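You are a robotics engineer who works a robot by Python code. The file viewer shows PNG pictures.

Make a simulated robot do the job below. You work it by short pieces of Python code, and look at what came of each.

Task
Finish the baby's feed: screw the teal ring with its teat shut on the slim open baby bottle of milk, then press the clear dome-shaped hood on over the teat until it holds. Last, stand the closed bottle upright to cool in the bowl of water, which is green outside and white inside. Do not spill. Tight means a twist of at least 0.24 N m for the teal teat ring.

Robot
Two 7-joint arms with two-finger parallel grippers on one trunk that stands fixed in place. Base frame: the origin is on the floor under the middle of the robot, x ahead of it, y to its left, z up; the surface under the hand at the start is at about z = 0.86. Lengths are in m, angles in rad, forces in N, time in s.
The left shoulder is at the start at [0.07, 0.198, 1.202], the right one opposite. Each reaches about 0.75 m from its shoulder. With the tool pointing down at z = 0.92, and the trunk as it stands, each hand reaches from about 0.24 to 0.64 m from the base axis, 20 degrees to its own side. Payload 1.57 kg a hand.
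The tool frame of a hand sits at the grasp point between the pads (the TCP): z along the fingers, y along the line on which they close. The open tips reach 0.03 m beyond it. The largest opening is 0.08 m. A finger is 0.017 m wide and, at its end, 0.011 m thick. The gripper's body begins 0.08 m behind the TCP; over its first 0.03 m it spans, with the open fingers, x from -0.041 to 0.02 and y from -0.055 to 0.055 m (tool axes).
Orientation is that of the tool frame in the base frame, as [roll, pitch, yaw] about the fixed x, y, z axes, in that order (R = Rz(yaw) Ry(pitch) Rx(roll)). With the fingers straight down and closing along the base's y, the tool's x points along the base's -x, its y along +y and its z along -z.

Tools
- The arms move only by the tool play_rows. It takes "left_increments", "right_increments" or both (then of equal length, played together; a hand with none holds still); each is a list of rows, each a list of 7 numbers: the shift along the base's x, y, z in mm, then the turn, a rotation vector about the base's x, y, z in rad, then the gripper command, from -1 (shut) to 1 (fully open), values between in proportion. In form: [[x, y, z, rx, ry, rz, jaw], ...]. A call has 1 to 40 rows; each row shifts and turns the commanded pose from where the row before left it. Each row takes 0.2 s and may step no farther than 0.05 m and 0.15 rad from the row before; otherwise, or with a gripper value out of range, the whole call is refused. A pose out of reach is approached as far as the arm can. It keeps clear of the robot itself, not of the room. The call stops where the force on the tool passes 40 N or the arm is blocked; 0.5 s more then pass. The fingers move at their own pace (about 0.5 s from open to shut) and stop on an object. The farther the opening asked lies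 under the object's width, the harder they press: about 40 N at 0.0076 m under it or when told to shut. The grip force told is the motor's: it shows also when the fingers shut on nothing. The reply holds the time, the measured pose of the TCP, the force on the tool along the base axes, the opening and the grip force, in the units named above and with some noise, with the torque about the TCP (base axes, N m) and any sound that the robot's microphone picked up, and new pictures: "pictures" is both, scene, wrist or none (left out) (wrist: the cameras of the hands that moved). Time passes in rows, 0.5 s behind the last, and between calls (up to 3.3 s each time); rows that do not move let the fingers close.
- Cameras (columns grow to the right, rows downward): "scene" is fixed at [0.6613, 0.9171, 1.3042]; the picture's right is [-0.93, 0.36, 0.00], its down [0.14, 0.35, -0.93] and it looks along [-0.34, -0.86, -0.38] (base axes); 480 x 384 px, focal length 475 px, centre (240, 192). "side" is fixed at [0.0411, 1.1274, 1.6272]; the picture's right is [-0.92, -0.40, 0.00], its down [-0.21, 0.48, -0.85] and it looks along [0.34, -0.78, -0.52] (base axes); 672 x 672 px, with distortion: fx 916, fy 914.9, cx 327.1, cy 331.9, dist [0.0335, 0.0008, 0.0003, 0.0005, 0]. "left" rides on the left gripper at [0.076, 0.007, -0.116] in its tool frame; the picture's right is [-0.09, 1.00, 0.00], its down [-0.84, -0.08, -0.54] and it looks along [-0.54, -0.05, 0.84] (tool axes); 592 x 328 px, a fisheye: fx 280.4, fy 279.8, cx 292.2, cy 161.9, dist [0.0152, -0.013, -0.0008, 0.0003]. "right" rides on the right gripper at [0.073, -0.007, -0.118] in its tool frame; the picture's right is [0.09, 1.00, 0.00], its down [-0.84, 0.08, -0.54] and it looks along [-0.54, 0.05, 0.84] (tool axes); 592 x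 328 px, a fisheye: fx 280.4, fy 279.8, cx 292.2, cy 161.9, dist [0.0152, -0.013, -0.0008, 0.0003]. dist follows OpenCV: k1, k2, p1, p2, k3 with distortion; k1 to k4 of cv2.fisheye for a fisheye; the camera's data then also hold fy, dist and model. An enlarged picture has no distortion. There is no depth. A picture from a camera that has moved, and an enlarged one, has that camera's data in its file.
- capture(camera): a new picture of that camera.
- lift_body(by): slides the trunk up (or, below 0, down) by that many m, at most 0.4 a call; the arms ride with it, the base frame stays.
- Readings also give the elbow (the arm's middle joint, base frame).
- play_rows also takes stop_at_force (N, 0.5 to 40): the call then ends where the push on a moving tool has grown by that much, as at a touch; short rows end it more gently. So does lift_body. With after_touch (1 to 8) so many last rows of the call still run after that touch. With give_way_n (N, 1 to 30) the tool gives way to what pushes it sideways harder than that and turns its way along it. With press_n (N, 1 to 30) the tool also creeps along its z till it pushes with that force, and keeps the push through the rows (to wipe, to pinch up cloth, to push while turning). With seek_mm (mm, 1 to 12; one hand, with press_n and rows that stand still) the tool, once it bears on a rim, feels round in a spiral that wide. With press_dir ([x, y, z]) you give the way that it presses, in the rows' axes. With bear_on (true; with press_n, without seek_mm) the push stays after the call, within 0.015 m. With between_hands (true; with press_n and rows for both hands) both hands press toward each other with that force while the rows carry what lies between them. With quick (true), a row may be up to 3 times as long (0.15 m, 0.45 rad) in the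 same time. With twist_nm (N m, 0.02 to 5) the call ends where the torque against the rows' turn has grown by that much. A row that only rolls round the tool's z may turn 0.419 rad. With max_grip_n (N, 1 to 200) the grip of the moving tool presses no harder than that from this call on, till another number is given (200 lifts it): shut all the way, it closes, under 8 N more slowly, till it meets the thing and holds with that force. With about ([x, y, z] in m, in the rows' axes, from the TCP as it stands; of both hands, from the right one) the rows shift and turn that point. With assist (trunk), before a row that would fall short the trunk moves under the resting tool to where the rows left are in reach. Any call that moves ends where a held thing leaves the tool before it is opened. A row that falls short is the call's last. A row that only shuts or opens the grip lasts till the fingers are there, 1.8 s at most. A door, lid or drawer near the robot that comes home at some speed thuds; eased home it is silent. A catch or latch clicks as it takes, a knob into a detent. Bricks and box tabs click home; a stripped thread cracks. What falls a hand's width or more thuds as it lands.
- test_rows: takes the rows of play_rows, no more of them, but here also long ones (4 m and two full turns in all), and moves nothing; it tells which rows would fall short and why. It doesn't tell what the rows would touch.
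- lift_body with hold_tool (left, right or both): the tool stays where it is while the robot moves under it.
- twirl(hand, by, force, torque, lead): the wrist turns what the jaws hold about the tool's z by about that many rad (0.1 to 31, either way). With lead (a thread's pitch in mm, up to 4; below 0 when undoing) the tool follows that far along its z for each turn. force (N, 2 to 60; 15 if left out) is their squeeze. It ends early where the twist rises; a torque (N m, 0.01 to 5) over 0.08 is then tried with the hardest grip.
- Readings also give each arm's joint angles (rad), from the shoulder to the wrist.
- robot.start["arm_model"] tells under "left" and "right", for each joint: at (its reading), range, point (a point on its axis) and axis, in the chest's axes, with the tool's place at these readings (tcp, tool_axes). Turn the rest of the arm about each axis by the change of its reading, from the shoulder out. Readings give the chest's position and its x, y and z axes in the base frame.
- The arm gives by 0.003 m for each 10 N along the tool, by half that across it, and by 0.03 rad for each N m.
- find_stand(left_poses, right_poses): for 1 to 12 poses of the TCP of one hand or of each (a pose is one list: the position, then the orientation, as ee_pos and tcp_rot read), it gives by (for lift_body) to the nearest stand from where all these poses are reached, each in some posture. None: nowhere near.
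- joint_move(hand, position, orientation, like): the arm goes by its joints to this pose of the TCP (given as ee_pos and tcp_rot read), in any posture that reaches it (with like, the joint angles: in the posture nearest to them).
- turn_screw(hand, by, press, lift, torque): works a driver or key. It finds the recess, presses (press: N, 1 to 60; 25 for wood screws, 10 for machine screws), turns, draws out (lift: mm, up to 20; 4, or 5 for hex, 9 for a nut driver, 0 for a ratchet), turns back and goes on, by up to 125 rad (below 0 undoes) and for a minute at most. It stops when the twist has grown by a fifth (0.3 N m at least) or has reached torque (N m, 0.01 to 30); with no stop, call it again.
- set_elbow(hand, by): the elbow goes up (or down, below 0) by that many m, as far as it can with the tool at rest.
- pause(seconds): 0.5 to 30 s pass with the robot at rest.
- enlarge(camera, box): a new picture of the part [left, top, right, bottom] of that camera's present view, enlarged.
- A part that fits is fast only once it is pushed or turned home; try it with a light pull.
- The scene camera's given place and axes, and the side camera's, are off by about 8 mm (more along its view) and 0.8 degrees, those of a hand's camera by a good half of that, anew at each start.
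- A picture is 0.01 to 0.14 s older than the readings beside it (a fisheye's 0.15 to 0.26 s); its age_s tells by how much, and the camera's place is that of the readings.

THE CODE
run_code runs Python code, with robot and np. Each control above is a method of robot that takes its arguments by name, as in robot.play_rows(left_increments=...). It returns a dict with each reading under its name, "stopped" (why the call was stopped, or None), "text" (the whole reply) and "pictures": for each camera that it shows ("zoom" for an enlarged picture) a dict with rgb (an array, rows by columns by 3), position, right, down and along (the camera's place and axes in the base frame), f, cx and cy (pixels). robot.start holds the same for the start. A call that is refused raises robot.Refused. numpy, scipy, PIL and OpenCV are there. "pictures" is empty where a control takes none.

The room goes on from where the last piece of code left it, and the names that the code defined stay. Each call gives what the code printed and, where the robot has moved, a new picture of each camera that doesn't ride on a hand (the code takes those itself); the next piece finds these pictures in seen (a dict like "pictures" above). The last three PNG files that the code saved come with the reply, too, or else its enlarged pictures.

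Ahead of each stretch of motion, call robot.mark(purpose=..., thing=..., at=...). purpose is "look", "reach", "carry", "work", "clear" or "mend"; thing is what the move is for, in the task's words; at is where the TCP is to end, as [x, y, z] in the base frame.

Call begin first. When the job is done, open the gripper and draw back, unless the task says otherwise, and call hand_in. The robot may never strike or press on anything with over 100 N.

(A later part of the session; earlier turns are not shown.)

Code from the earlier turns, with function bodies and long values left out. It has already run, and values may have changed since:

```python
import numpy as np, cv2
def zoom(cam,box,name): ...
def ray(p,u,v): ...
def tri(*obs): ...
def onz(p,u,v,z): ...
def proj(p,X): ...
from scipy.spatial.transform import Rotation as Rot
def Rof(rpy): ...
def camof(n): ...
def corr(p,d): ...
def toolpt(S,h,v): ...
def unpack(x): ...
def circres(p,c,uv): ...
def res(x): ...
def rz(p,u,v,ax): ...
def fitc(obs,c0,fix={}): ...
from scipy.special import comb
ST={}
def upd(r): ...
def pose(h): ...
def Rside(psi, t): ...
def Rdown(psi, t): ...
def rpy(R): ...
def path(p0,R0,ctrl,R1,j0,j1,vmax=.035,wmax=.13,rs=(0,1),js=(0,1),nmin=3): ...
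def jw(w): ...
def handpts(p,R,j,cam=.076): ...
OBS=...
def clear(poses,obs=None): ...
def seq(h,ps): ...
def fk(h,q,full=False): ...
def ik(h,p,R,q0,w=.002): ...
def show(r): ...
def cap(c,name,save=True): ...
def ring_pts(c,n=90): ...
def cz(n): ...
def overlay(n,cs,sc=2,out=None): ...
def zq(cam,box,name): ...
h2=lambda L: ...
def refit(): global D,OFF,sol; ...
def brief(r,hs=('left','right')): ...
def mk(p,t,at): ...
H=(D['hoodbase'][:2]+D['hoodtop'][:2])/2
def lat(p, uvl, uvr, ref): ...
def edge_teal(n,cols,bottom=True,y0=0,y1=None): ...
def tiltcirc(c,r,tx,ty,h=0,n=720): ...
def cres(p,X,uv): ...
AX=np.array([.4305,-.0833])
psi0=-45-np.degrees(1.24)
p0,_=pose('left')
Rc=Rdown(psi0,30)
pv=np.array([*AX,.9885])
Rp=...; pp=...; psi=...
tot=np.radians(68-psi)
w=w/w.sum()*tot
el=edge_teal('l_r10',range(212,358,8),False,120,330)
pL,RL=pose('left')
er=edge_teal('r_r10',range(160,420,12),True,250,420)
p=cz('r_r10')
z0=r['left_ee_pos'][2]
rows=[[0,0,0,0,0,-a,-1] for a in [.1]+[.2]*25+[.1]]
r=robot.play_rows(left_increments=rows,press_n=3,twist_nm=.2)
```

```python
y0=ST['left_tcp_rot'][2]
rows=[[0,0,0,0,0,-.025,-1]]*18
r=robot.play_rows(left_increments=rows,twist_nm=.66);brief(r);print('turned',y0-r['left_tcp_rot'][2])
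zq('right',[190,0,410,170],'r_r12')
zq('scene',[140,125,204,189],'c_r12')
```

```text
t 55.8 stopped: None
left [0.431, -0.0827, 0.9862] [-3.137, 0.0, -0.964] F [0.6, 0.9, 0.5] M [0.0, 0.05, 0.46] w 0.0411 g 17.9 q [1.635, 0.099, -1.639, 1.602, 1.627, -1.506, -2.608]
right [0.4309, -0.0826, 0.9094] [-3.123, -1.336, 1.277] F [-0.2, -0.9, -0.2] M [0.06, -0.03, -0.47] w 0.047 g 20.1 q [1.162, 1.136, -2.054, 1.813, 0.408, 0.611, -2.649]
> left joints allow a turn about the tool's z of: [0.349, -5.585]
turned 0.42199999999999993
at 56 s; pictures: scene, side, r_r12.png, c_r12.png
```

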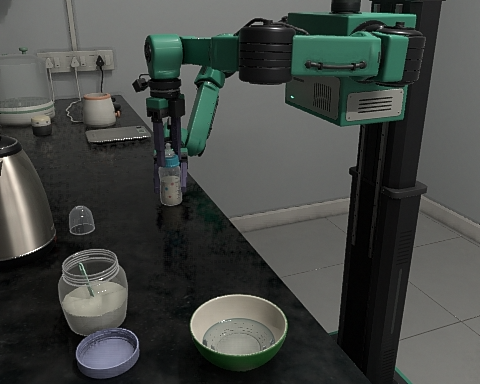

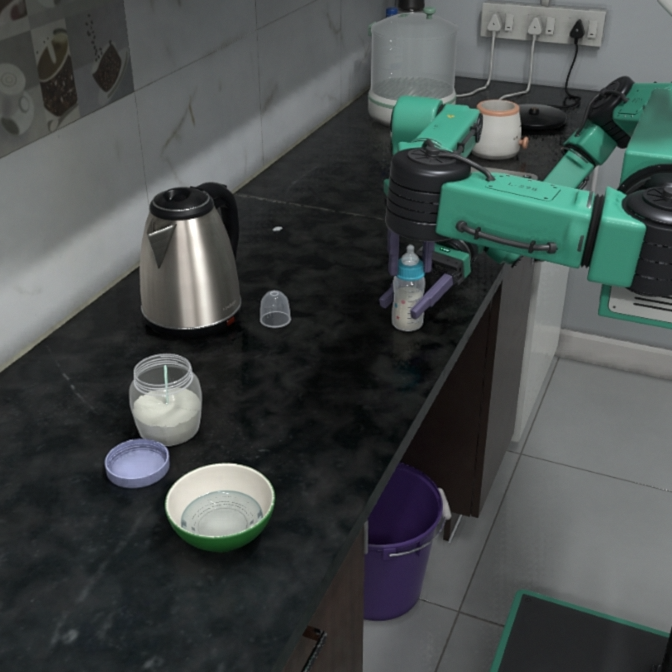

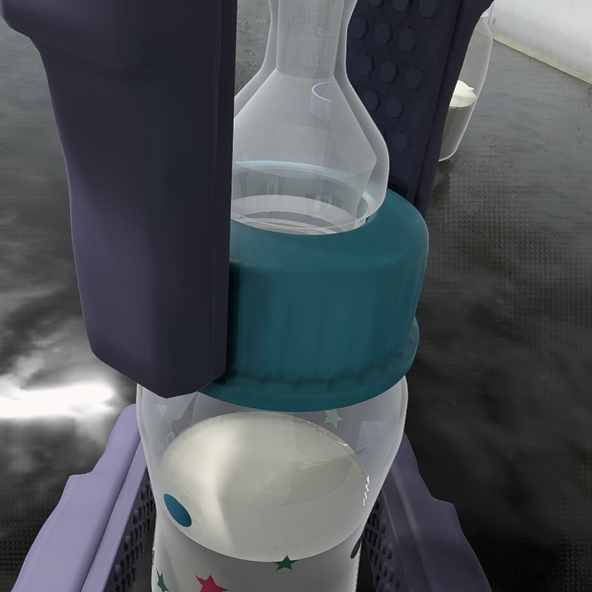

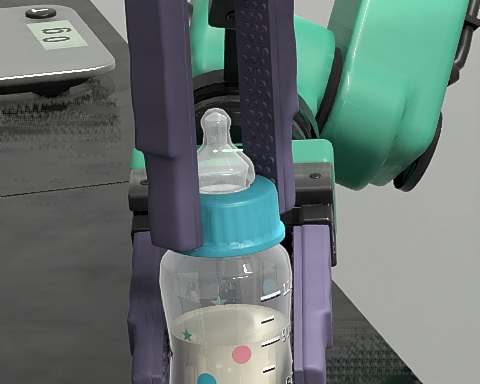

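```python
def path2(p0,ctrl,Rf,jf,vmax=.035,wmax=.145,nmin=3):
    P=np.array([p0]+list(ctrl),float);k=len(P)-1
    for n in range(nmin,40):
        tt=np.linspace(0,1,401);v=np.minimum(1,np.minimum(tt,1-tt)/.12+.1);s=np.r_[0,np.cumsum((v[1:]+v[:-1]))];u=np.interp(np.arange(n+1)/n,tt,s/s[-1])
        X=sum(comb(k,i)*((1-u)**(k-i)*u**i)[:,None]*P[i] for i in range(k+1));Rs=[Rf(x) for x in u]
        rv=np.array([Rot.from_matrix(Rs[i+1]@Rs[i].T).as_rotvec() for i in range(n)])
        if np.linalg.norm(np.diff(X,axis=0),axis=1).max()<=vmax and np.linalg.norm(rv,axis=1).max()<=wmax: break
    rows=[[float(v) for v in (*((X[i+1]-X[i])*1000),*rv[i],jf(u[i+1]))] for i in range(n)]
    return rows,[(X[i],Rs[i],jf(u[i])) for i in range(n+1)]
sm=lambda u,a,b:(lambda t:t*t*(3-2*t))(np.clip((u-a)/(b-a),0,1))
Rh=Rdown(-25,30);hd=np.array([np.cos(np.radians(-25)),np.sin(np.radians(-25)),0])
gh=np.array([*H,.859+.006+.0042])+.005*hd-.03*Rh[:,2]
preh=gh-.055*Rh[:,2]
p0,R0=pose('left');psiA=np.degrees(-.542-.45-np.pi)
rows,ps=path2(p0,[p0+[0,0,.12],p0+[.03,.02,.13],preh-.10*Rh[:,2],preh],lambda u:Rdown(psiA+(-25-psiA)*u,30*sm(u,.45,1)),lambda u:jw(.066))
OBS.pop('ring',None);OBS['bottle']=(.4305,-.0833,.0245,.972);OBS['teat']=(.4305,-.0833,.013,1.002)
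rows=[[0,0,0,0,0,0,jw(.066)]]+rows
print(len(rows),max(np.linalg.norm(x[3:6]) for x in rows),clear(ps),robot.test_rows(left_increments=rows)['text'])
print(np.array([p for p,_,_ in ps])[::3])
```

```text
32 0.14155326325497644 {'bottle': 0.0087, 'hood': 0.0165, 'kettle': 0.0449, 'jar': 0.1752, 'bowl': 0.2824, 'teat': 0.0171, 'table': 0.0546} every row is in reach
[[ 0.431  -0.0827  0.9862]
 [ 0.4315 -0.0823  1.0102]
 [ 0.4361 -0.079   1.0465]
 [ 0.4457 -0.0719  1.0688]
 [ 0.4605 -0.061   1.0778]
 [ 0.48   -0.047   1.0747]
 [ 0.5034 -0.0314  1.0608]
 [ 0.5294 -0.0162  1.0379]
 [ 0.5563 -0.004   1.008 ]
 [ 0.5817  0.0017  0.9734]
 [ 0.5983 -0.0007  0.9457]]
at 56 s; pictures: scene, side
```

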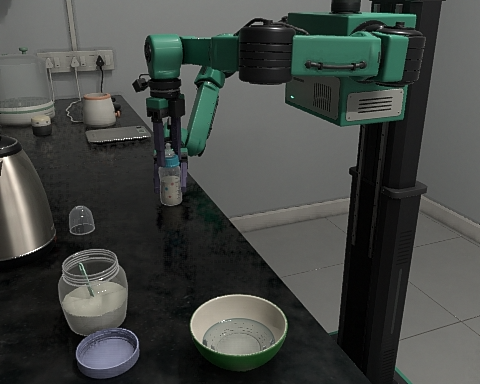

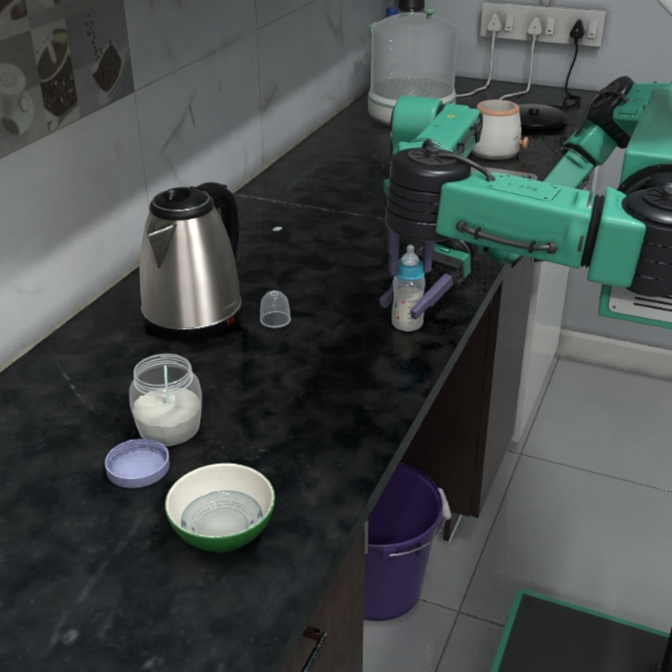

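```python
mk('clear','teal teat ring',pose('left')[0])
r=robot.play_rows(left_increments=rows[:1]);brief(r)
assert r['left_gripper_width']>.06
mk('reach','clear hood',gh)
r=robot.play_rows(left_increments=rows[1:],stop_at_force=None) if False else robot.play_rows(left_increments=rows[1:])
brief(r);print('err',pose('left')[0]-preh,Rot.from_matrix(pose('left')[1]@Rh.T).as_rotvec())
zq('left',[190,50,400,260],'l_h1')
overlay('l_h1',[(*H,.8589,.0248),(*H,.9083,.006)],out='ov')
zq('right',[190,0,410,170],'r_r13')
zq('scene',[140,125,204,189],'c_r13')
```

```text
t 56.7 stopped: None
left [0.43, -0.0832, 0.9861] [3.139, -0.002, -0.978] F [0.2, -0.5, 0.3] M [-0.01, 0.0, -0.03] w 0.0663 g 0.1 q [1.63, 0.101, -1.637, 1.602, 1.628, -1.504, -2.625]
right [0.4315, -0.0825, 0.9101] [3.135, -1.333, 1.313] F [0.2, 0.8, -0.9] M [0.02, -0.02, -0.01] w 0.047 g 19.4 q [1.168, 1.131, -2.058, 1.808, 0.398, 0.613, -2.644]
> left joints allow a turn about the tool's z of: [0.349, -5.585]
t 63.4 stopped: None
left [0.6012, -0.002, 0.9425] [-3.135, 0.524, 2.716] F [-0.8, -0.3, 0.0] M [0.01, -0.02, 0.03] w 0.0663 g 0.1 q [1.569, 0.36, -1.895, 1.501, 1.154, -0.878, 0.934]
right [0.4317, -0.083, 0.91] [3.136, -1.331, 1.306] F [0.3, -0.6, -0.4] M [-0.03, -0.01, 0.01] w 0.047 g 19.9 q [1.161, 1.127, -2.056, 1.799, 0.4, 0.618, -2.649]
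> left joints allow a turn about the tool's z of: [4.014, -2.793]
err [ 0.0014 -0.0006 -0.0003] [-0.0054  0.002   0.0074]
at 63 s; pictures: scene, side, ov.png, r_r13.png, c_r13.png
```

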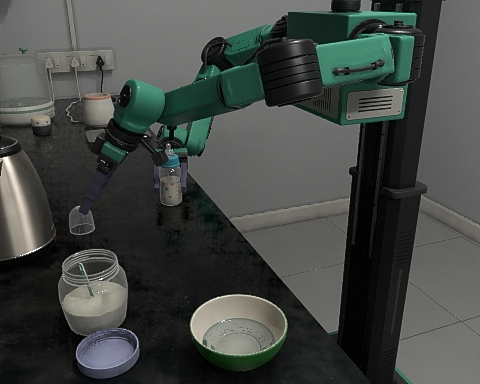

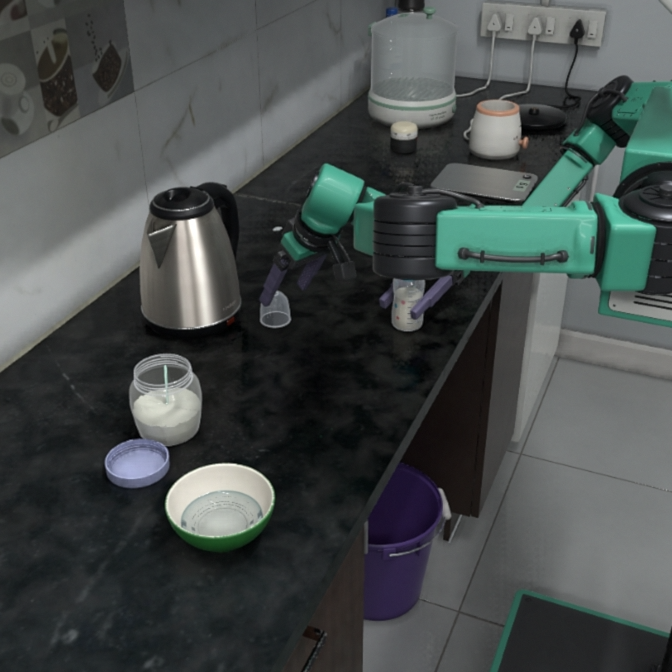

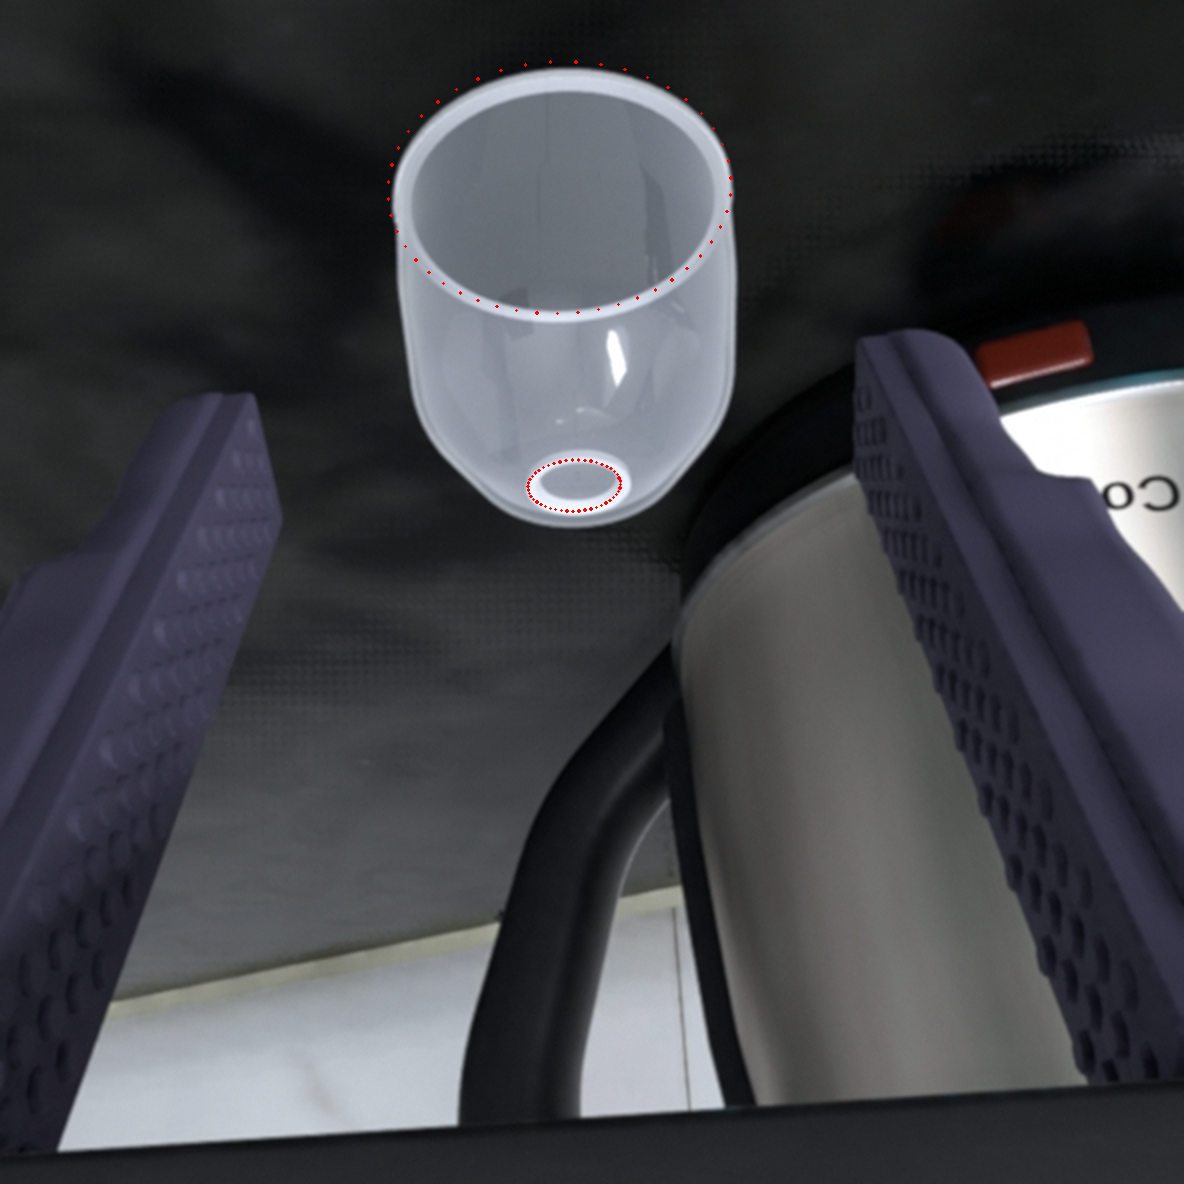

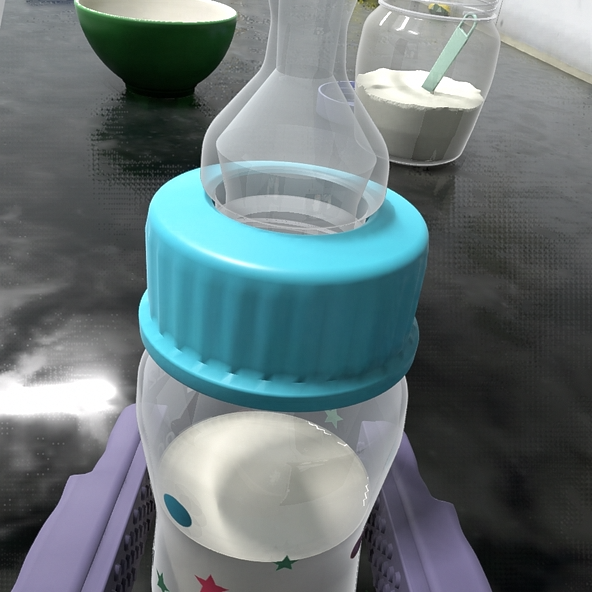

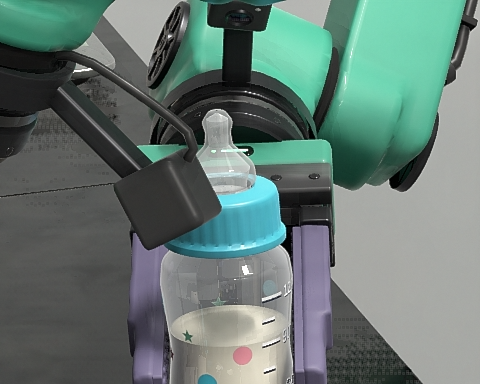

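```python
p0,R0=pose('left')
gh2=gh+[.0005,.0002,0]
rows,ps=path(p0,R0,[gh2],Rh,jw(.066),jw(.060),vmax=.014)
print(clear(ps))
r=robot.play_rows(left_increments=rows);brief(r,['left']);print('err',pose('left')[0]-gh2)
zq('left',[190,70,400,280],'l_h2')
r=robot.play_rows(left_increments=[[0,0,0,0,0,0,-1]],max_grip_n=18);brief(r,['left'])
GRH=pose('left')
zq('left',[190,70,400,280],'l_h3')
overlay('l_h3',[(*H,.8589,.0248),(*H,.9083,.006)],out='ov')
```

```text
{'bottle': 0.0777, 'hood': 0.0047, 'kettle': 0.0213, 'jar': 0.1856, 'bowl': 0.3049, 'teat': 0.0819, 'table': 0.007}
t 65.0 stopped: None
left [0.6233, -0.0128, 0.8955] [3.14, 0.523, 2.705] F [0.6, 1.3, -0.1] M [-0.02, 0.0, -0.02] w 0.0611 g 0.0 q [1.45, 0.215, -1.908, 1.229, 1.169, -0.789, 0.827]
> left joints allow a turn about the tool's z of: [3.84, -2.793]
err [-0.0019 -0.      0.0003]
t 66.9 stopped: None
left [0.6229, -0.0131, 0.8952] [3.137, 0.522, 2.704] F [-0.5, -0.6, -0.1] M [0.02, 0.02, 0.0] w 0.0453 g 15.8 q [1.449, 0.216, -1.906, 1.23, 1.164, -0.791, 0.829]
> left joints allow a turn about the tool's z of: [3.84, -2.793]
at 67 s; pictures: scene, side, l_h2.png, l_h3.png, ov.png
```

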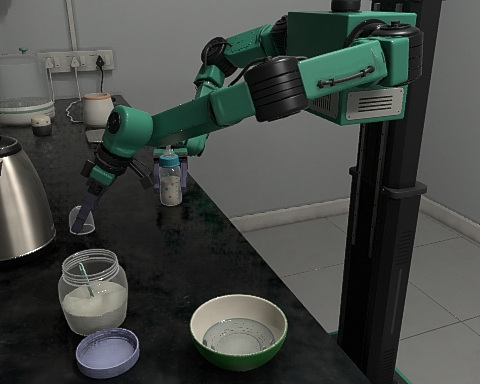

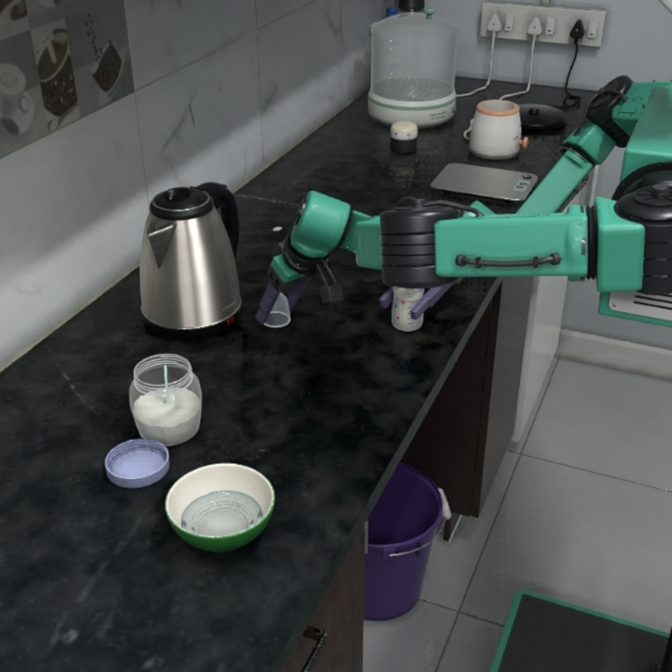

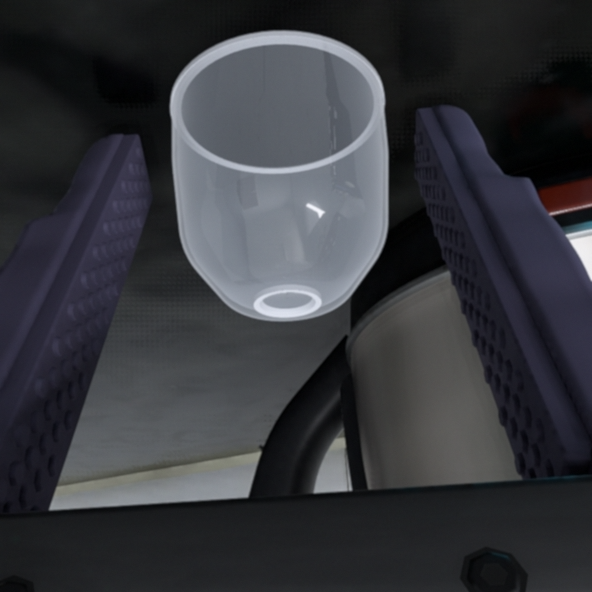

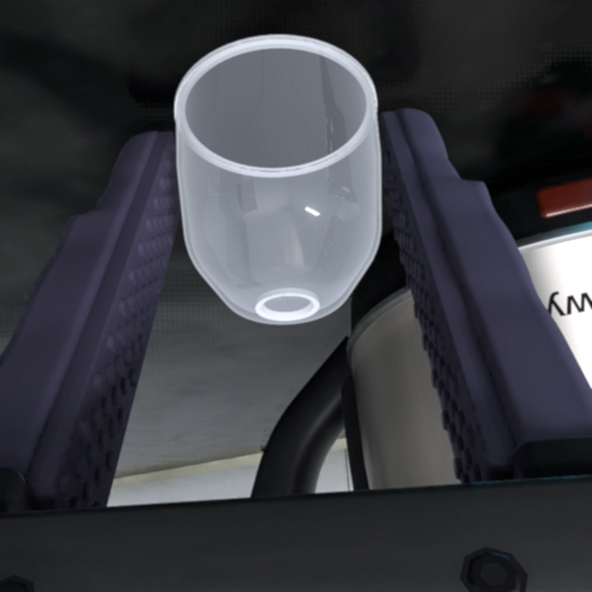

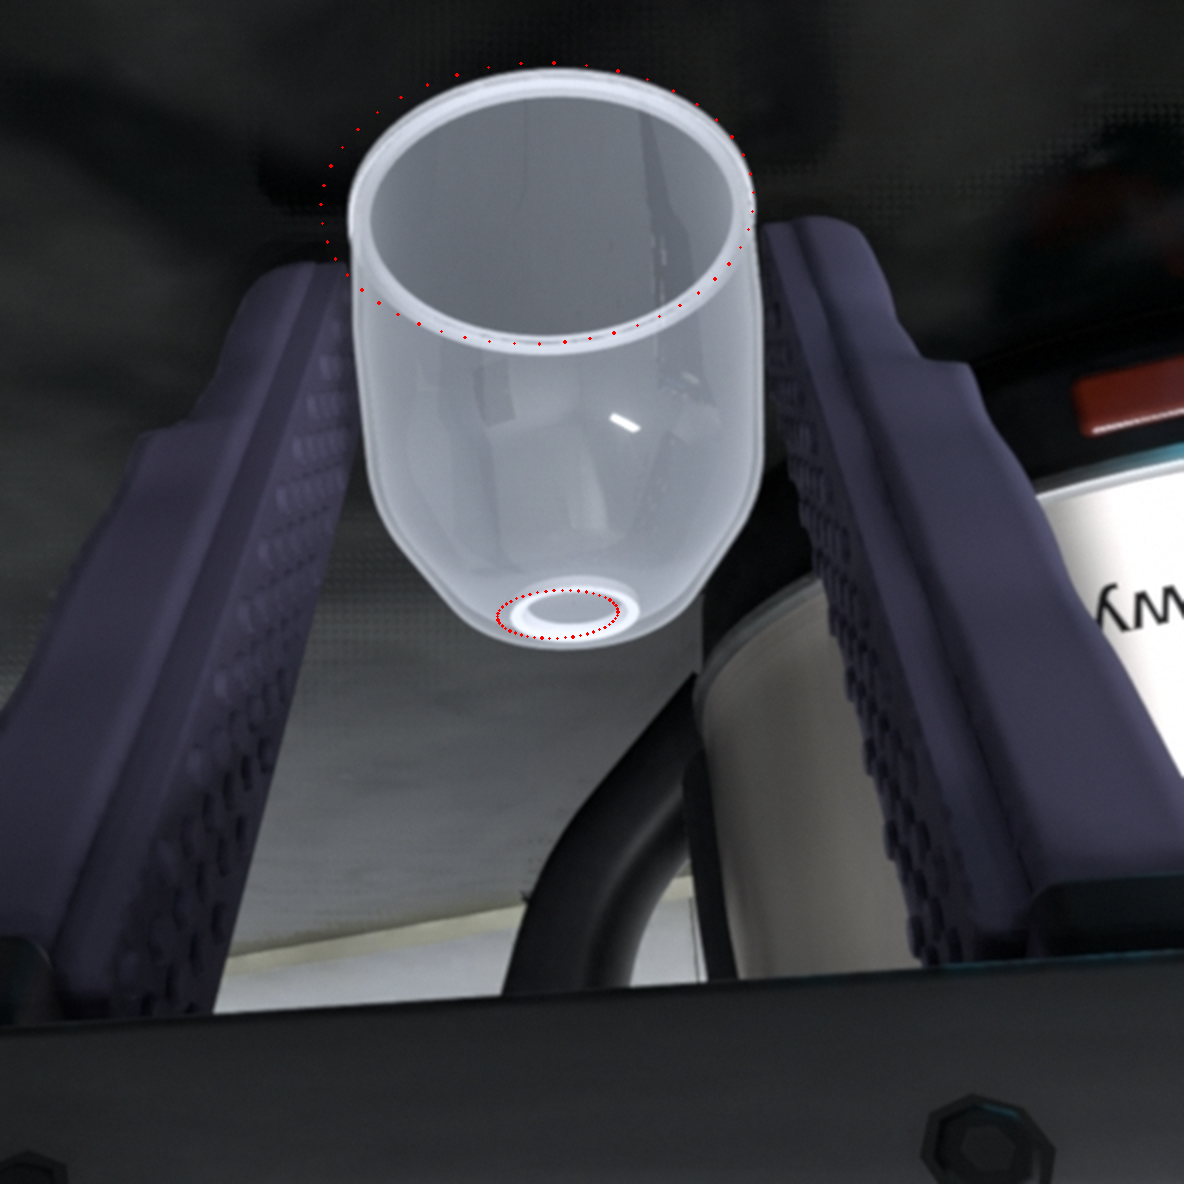

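```python
f_,e=fitc([(cz('l_h2'),[(170,108),(386,100),(278,30),(205,53),(350,52)])],[*H,.8589,.0248],fix={2:.8589});print(f_,e)
hoodT=GRH[1].T@(np.array([*f_[:2],.8589])-GRH[0]);print(hoodT);hoodT[1]=0
AX=np.array([.4303,-.0835])
tgt=np.array([*AX,1.012])-Rh@hoodT
p0,R0=pose('left')
rows,ps=path(p0,Rh,[p0+[-.01,.005,.12],tgt+[.07,.02,.05],tgt],Rh,-1,-1,vmax=.03)
print(len(rows),clear(ps[1:]),robot.test_rows(left_increments=rows)['text'])
print(np.array([p+R@hoodT for p,R,j in ps]))
mk('carry','clear hood',np.array([*AX,.954])-Rh@hoodT)
r=robot.play_rows(left_increments=rows,max_grip_n=9);brief(r);print('err',pose('left')[0]-tgt)
zq('left',[170,0,420,250],'l_h4')
zq('right',[190,0,410,170],'r_h4')
zq('scene',[135,112,215,176],'c_h4')
```

```text
[ 0.636  -0.0157  0.8589  0.0248] [ 0.5 -1.2 -2.5  0.1  2.9]
[0.0069 0.0031 0.0379]
14 {'bottle': 0.0461, 'hood': -0.0204, 'kettle': 0.0407, 'jar': 0.1869, 'bowl': 0.3062, 'teat': 0.0161, 'table': 0.0124} every row is in reach
[[ 0.6347 -0.0186  0.8589]
 [ 0.6341 -0.0184  0.8644]
 [ 0.6321 -0.0182  0.8779]
 [ 0.6269 -0.0189  0.899 ]
 [ 0.6166 -0.0214  0.925 ]
 [ 0.6027 -0.0256  0.9495]
 [ 0.5856 -0.0311  0.9715]
 [ 0.5658 -0.0379  0.9908]
 [ 0.5435 -0.0457  1.0068]
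 [ 0.5192 -0.0542  1.0187]
 [ 0.4931 -0.0633  1.0257]
 [ 0.4666 -0.0722  1.0261]
 [ 0.4465 -0.0787  1.0209]
 [ 0.4348 -0.0822  1.015 ]
 [ 0.4303 -0.0835  1.012 ]]
t 70.0 stopped: None
left [0.4187, -0.0783, 1.0512] [3.137, 0.52, 2.704] F [-0.6, -0.4, -0.6] M [-0.01, 0.01, -0.03] w 0.046 g 10.9 q [1.812, 0.367, -1.745, 2.189, 1.175, -1.293, 1.482]
right [0.4309, -0.0827, 0.9091] [-3.133, -1.336, 1.289] F [0.1, -0.4, -0.6] M [0.0, -0.01, -0.03] w 0.047 g 20.4 q [1.154, 1.126, -2.054, 1.799, 0.414, 0.616, -2.662]
> left joints allow a turn about the tool's z of: [4.538, -2.094]
err [ 0.0002 -0.0003  0.0029]
at 70 s; pictures: scene, side, l_h4.png, r_h4.png, c_h4.png
```

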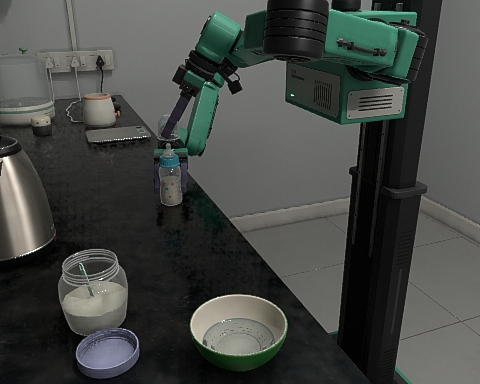

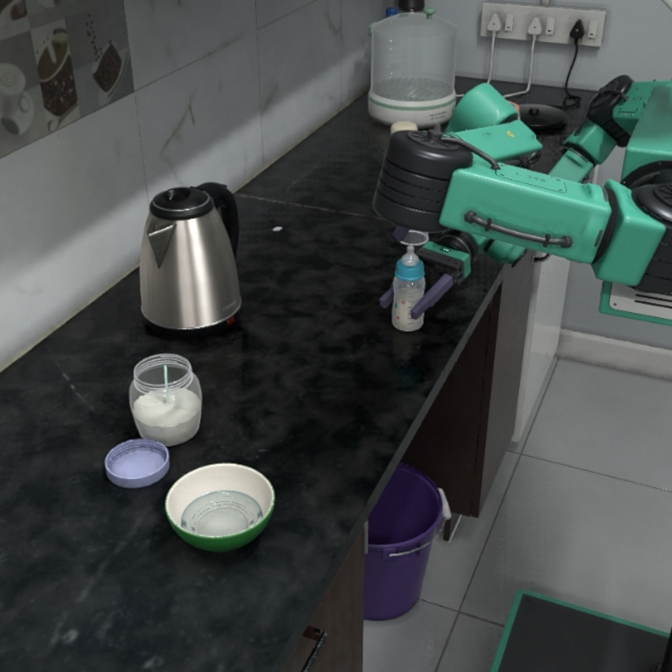

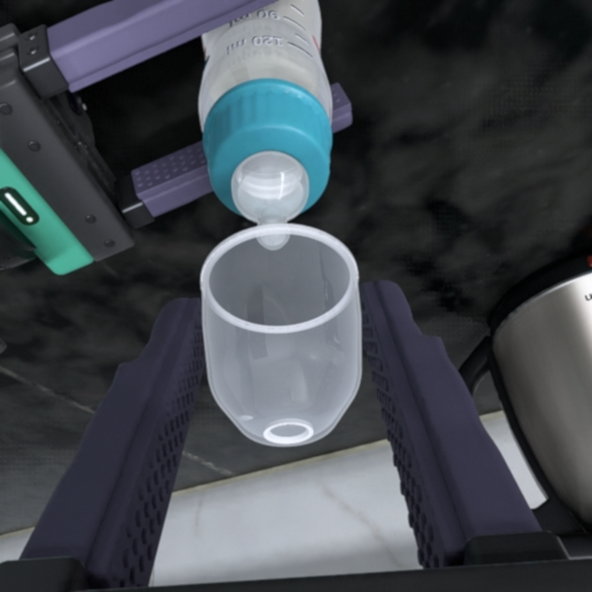

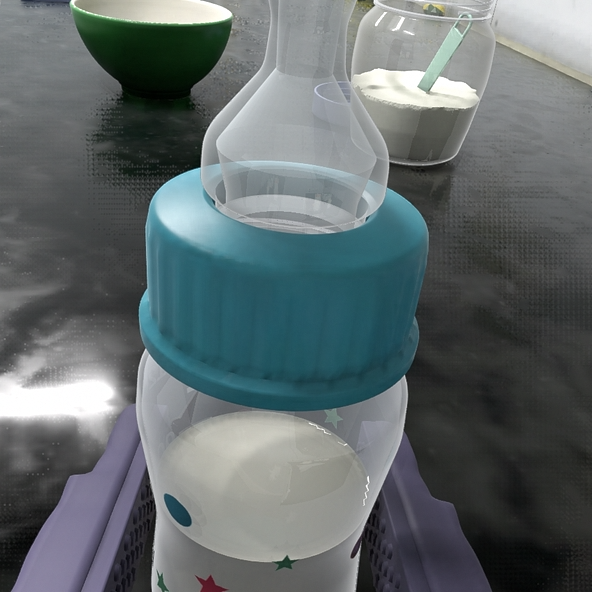

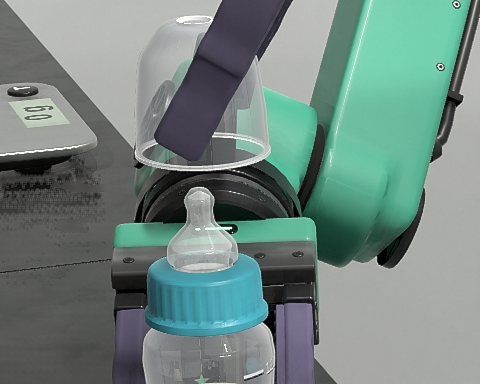

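```python
A3=np.array([*AX,1.])
def off2(items):
    N=[];b=[]
    for n,(a1,a2),(b1,b2) in items:
        n1,o1,r1=lat(cz(n),a1,a2,A3);n2,o2,r2=lat(cz(n),b1,b2,A3);print(n,n1,round((o1-o2)*1000,2),round(r1,4),round(r2,4))
        N.append(n1);b.append(o1-o2)
    return np.linalg.lstsq(np.array(N),np.array(b),rcond=None)[0]
dxy=off2([('c_h4',((135,155),(271,150)),((145,314),(269,307))),('l_h4',((200.5,282),(359,274)),((203,140),(333,135)))]);print(dxy)
HB=pose('left')[0]+pose('left')[1]@hoodT;print(HB)
```

```text
c_h4 [ 0.975  -0.2222] -2.23 0.0245 0.0229
l_h4 [0.476  0.8794] 1.41 0.024 0.0232
[-0.0017  0.0025]
[ 0.4304 -0.0836  1.0149]
at 70 s; pictures: none, as the robot has not moved
```

```python
p0,R0=pose('left')
t2=p0+[-dxy[0],-dxy[1],-.036]
rows,ps=path(p0,Rh,[t2+[0,0,.015],t2],Rh,-1,-1,vmax=.012)
r=robot.play_rows(left_increments=rows);brief(r)
HB=pose('left')[0]+pose('left')[1]@hoodT;print(HB)
zq('left',[170,30,420,280],'l_h5')
zq('right',[190,0,410,170],'r_h5')
zq('scene',[140,120,204,184],'c_h5')
overlay('r_h5',[],out='ov');overlay('l_h5',[],out='ov2');overlay('c_h5',[],out='ov3')
```

```text
t 71.3 stopped: None
left [0.4214, -0.0795, 1.013] [3.137, 0.52, 2.704] F [-0.4, -0.1, 0.1] M [0.0, 0.05, 0.0] w 0.046 g 10.3 q [1.737, 0.347, -1.826, 2.166, 1.051, -1.251, 1.515]
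right [0.431, -0.0828, 0.9091] [-3.133, -1.336, 1.289] F [-0.3, -0.4, -1.3] M [-0.01, 0.0, 0.01] w 0.047 g 20.0 q [1.154, 1.126, -2.053, 1.801, 0.414, 0.616, -2.662]
> left joints allow a turn about the tool's z of: [4.887, -2.269]
[ 0.4331 -0.0848  0.9767]
at 71 s; pictures: scene, side, ov.png, ov2.png, ov3.png
```

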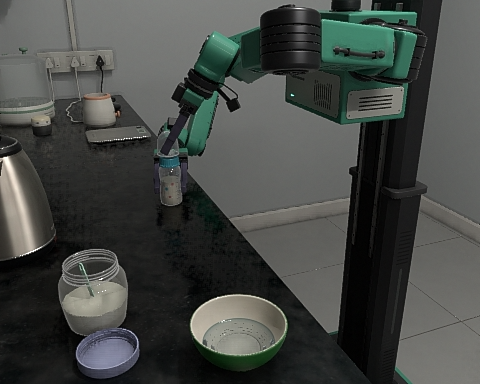

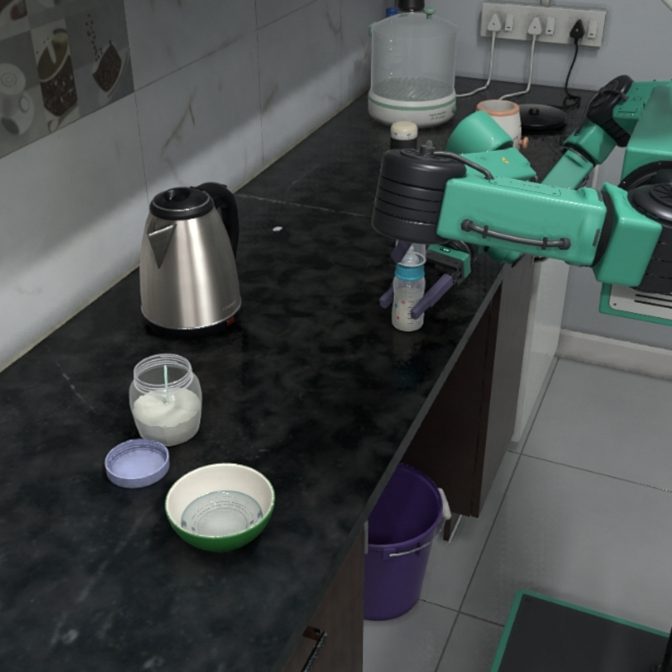

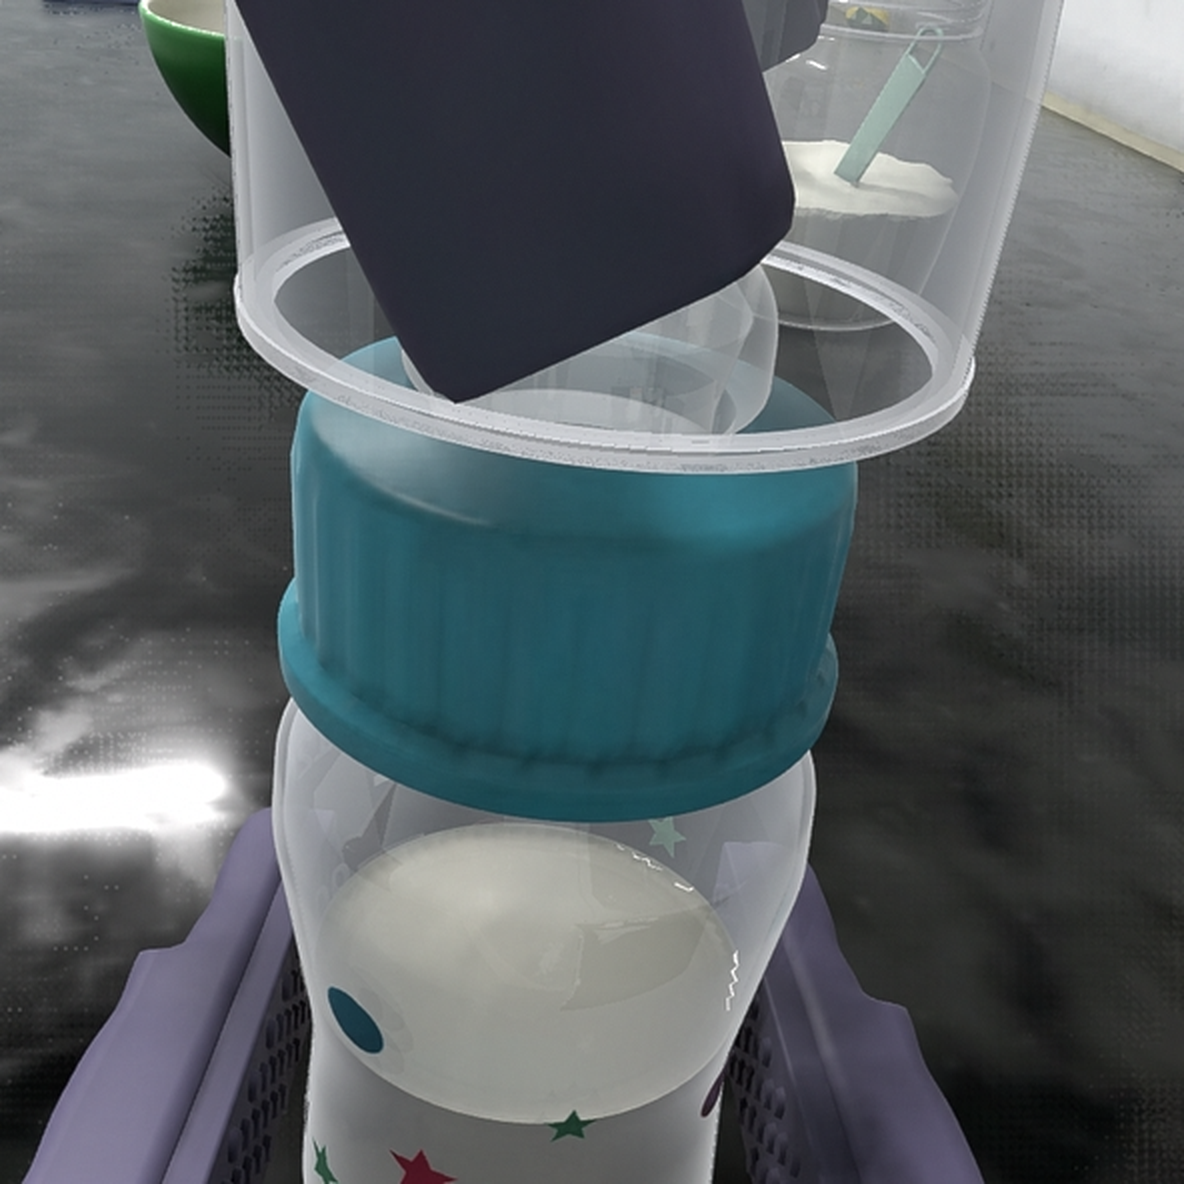

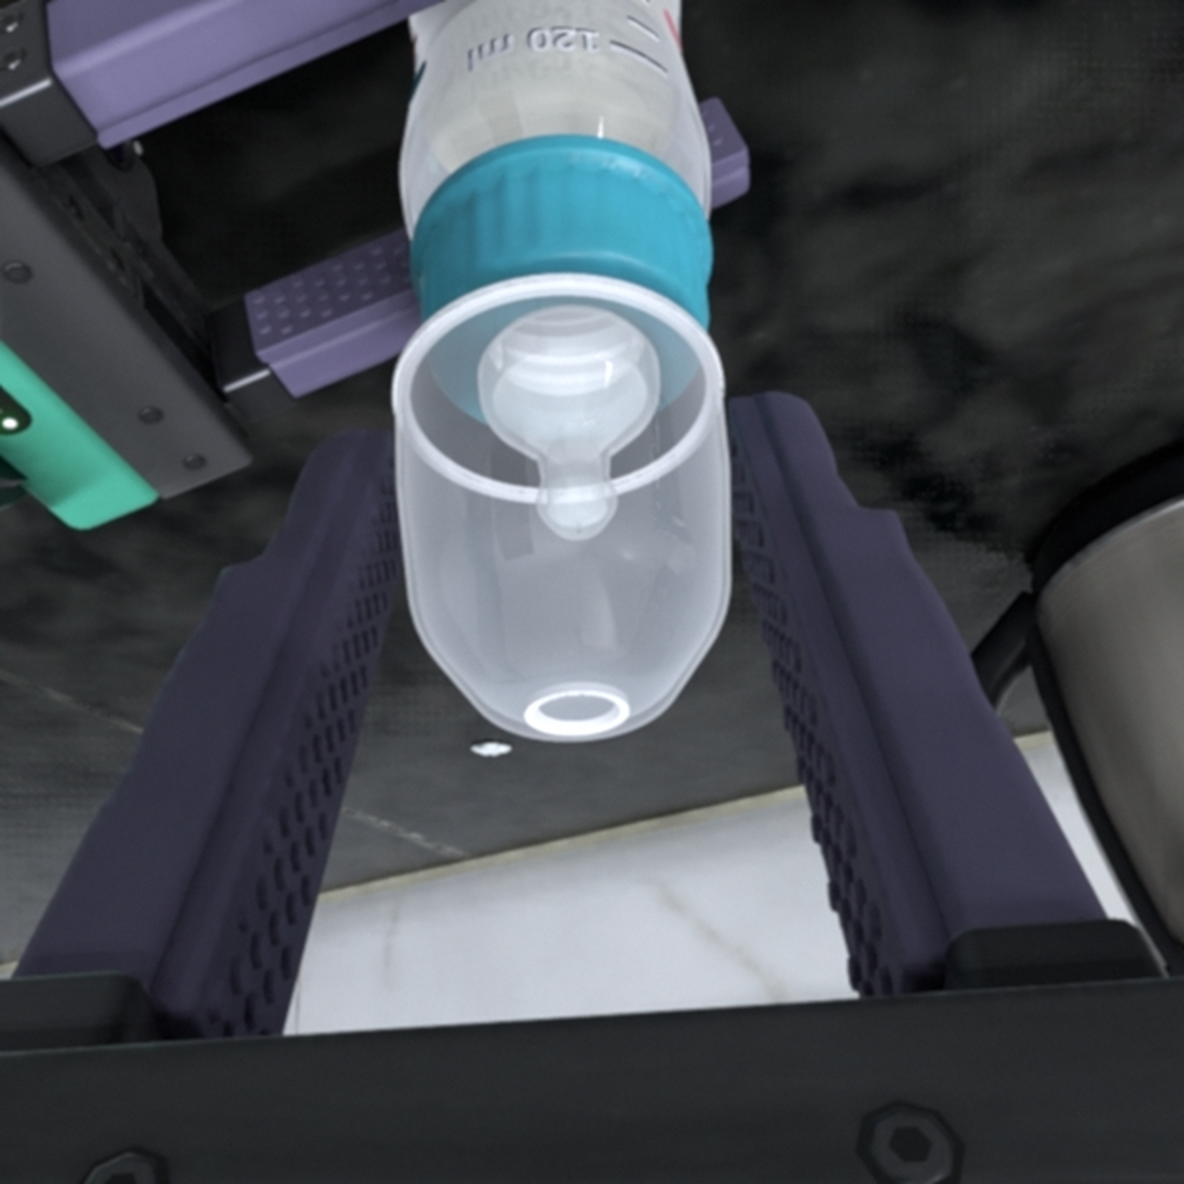

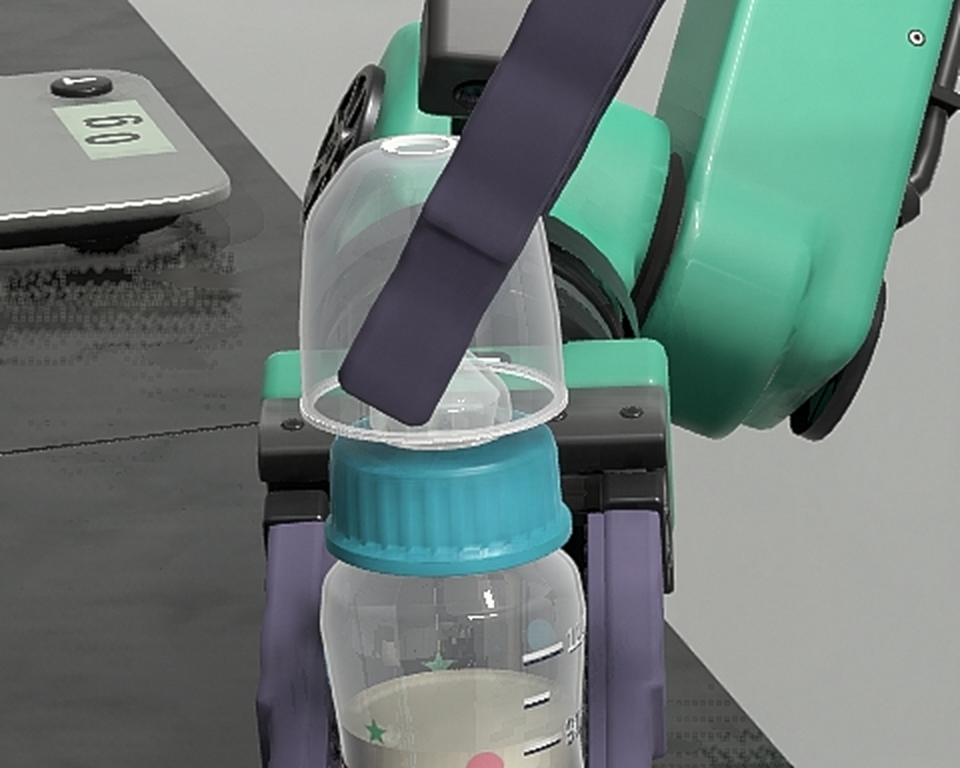

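```python
dxy=off2([('r_h5',h2([(233,300),(976,372)]),h2([(292,470),(857,490)])),('l_h5',h2([(391,395),(726,385)]),h2([(419,315),(709,310)])),('c_h5',h2([(300,413),(568,402)]),h2([(329,480),(559,474)]))]);print(dxy)
print(off2([('r_h5',h2([(233,300),(976,372)]),h2([(279,630),(838,680)])),('l_h5',h2([(391,395),(726,385)]),h2([(411,262),(713,250)])),('c_h5',h2([(300,413),(568,402)]),h2([(326,537),(573,522)]))]))
```

```text
r_h5 [-0.9477  0.3191] -1.23 0.0251 0.0208
l_h5 [0.4774 0.8787] -1.36 0.0233 0.021
c_h5 [ 0.9758 -0.2186] 0.99 0.0245 0.0211
[ 0.0006 -0.0019]
r_h5 [-0.9477  0.3191] -0.93 0.0251 0.0229
l_h5 [0.4774 0.8787] -1.58 0.0233 0.0226
c_h5 [ 0.9758 -0.2186] 1.38 0.0245 0.0228
[ 0.0006 -0.0021]
at 71 s; pictures: none, as the robot has not moved
```

```python
mk('work','clear hood',pose('left')[0]+[-.0006,.0018,-.022])
rows=[[-.6,1.8,-1.5,0,0,0,-1],[0,0,-2,0,0,0,-1]]+[[0,0,-2,0,0,0,-1]]*12
r=robot.play_rows(left_increments=rows,stop_at_force=4);brief(r)
HB=pose('left')[0]+pose('left')[1]@hoodT;print(HB)
zq('left',[170,30,420,280],'l_h6')
zq('right',[190,0,410,170],'r_h6')
zq('scene',[140,120,204,184],'c_h6')
```

```text
t 74.4 stopped: stopped in row 13 (left hand): the force on the tool changed by as much as was asked; the commanded pose now lies on the row's line, as far along as the tool got
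left [0.4205, -0.0801, 0.992] [3.135, 0.52, 2.704] F [0.6, 1.2, 0.0] M [0.02, -0.05, 0.0] w 0.0461 g 10.3 q [1.716, 0.34, -1.88, 2.162, 0.993, -1.223, 1.545]
right [0.431, -0.0826, 0.9082] [-3.137, -1.336, 1.291] F [-1.8, -0.2, -0.4] M [0.0, -0.03, -0.02] w 0.047 g 19.7 q [1.157, 1.131, -2.054, 1.806, 0.412, 0.614, -2.658]
> left joints allow a turn about the tool's z of: [5.236, -2.269]
> heard: snap
> stopped in row 13 (left hand): the force on the tool changed by as much as was asked; the commanded pose now lies on the row's line, as far along as the tool got
[ 0.4322 -0.0853  0.9557]
at 74 s; pictures: scene, side, l_h6.png, r_h6.png, c_h6.png
```

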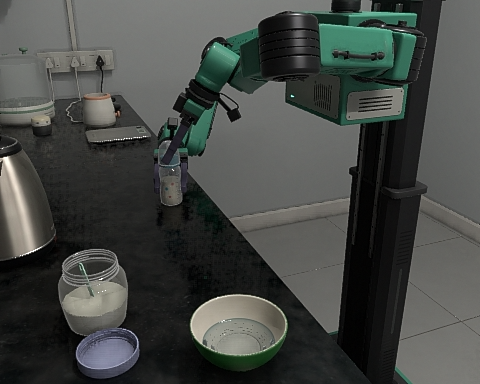

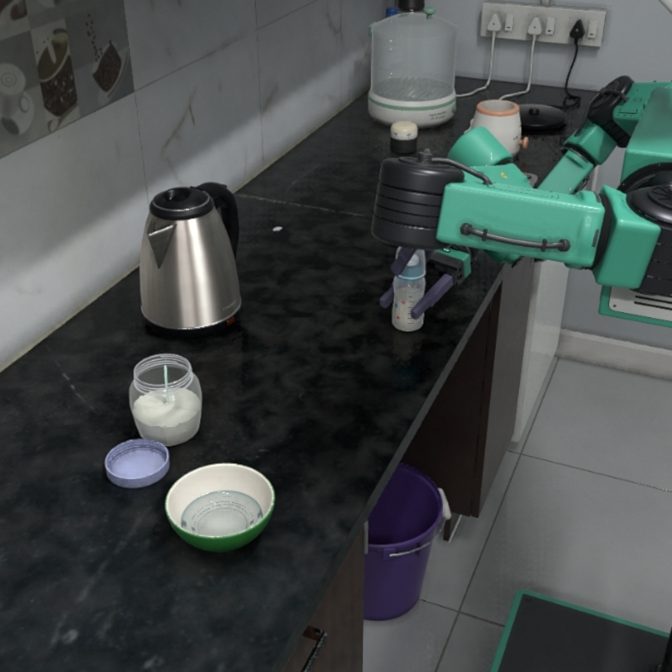

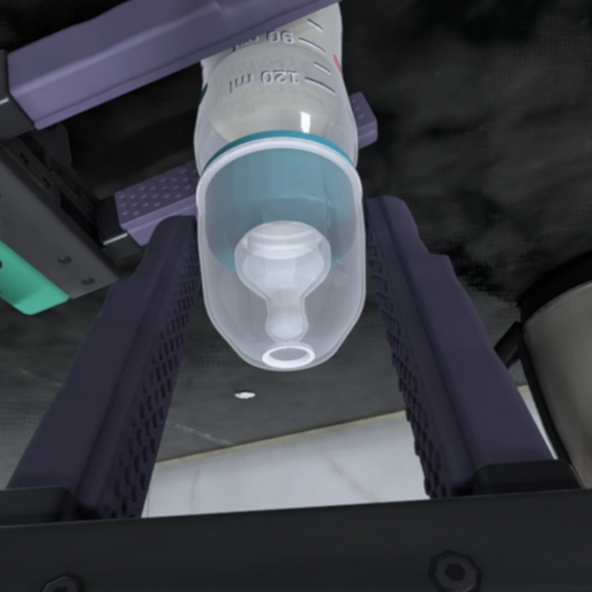

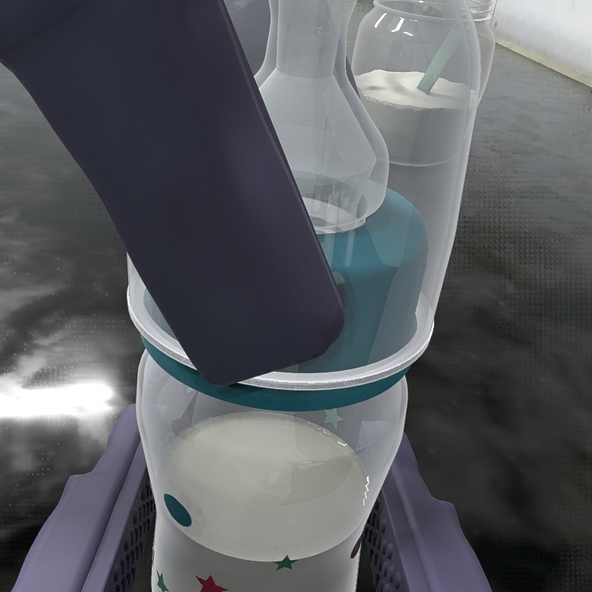

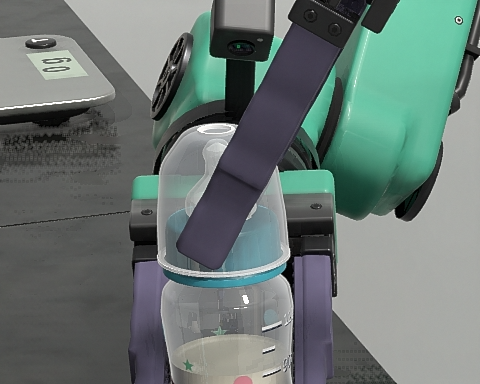

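```python
zq('right',[270,70,380,130],'r_h7a')
z0=pose('left')[0][2]
r=robot.play_rows(left_increments=[[0,0,.3,0,0,0,-1]]*4+[[0,0,0,0,0,0,-1]]*3);brief(r);print(r.get('left_mean force'),r.get('right_mean force'),'rose',r['left_ee_pos'][2]-z0)
zq('right',[270,70,380,130],'r_h7')
zq('scene',[140,120,204,184],'c_h7')
```

```text
t 75.9 stopped: None
left [0.4206, -0.0781, 0.9924] [3.137, 0.52, 2.704] F [2.4, -0.9, -3.7] M [-0.01, 0.02, 0.01] w 0.046 g 10.7 q [1.716, 0.344, -1.878, 2.166, 0.993, -1.223, 1.545]
right [0.4307, -0.0826, 0.9093] [3.135, -1.335, 1.302] F [-1.7, 1.5, 2.9] M [-0.03, -0.11, 0.02] w 0.047 g 19.8 q [1.159, 1.133, -2.053, 1.81, 0.41, 0.611, -2.66]
> left joints allow a turn about the tool's z of: [5.236, -2.269]
[1.84, -0.82, -3.29] [-2.29, 0.61, 2.0] rose 0.00039999999999995595
at 76 s; pictures: scene, side, r_h7a.png, r_h7.png, c_h7.png
```

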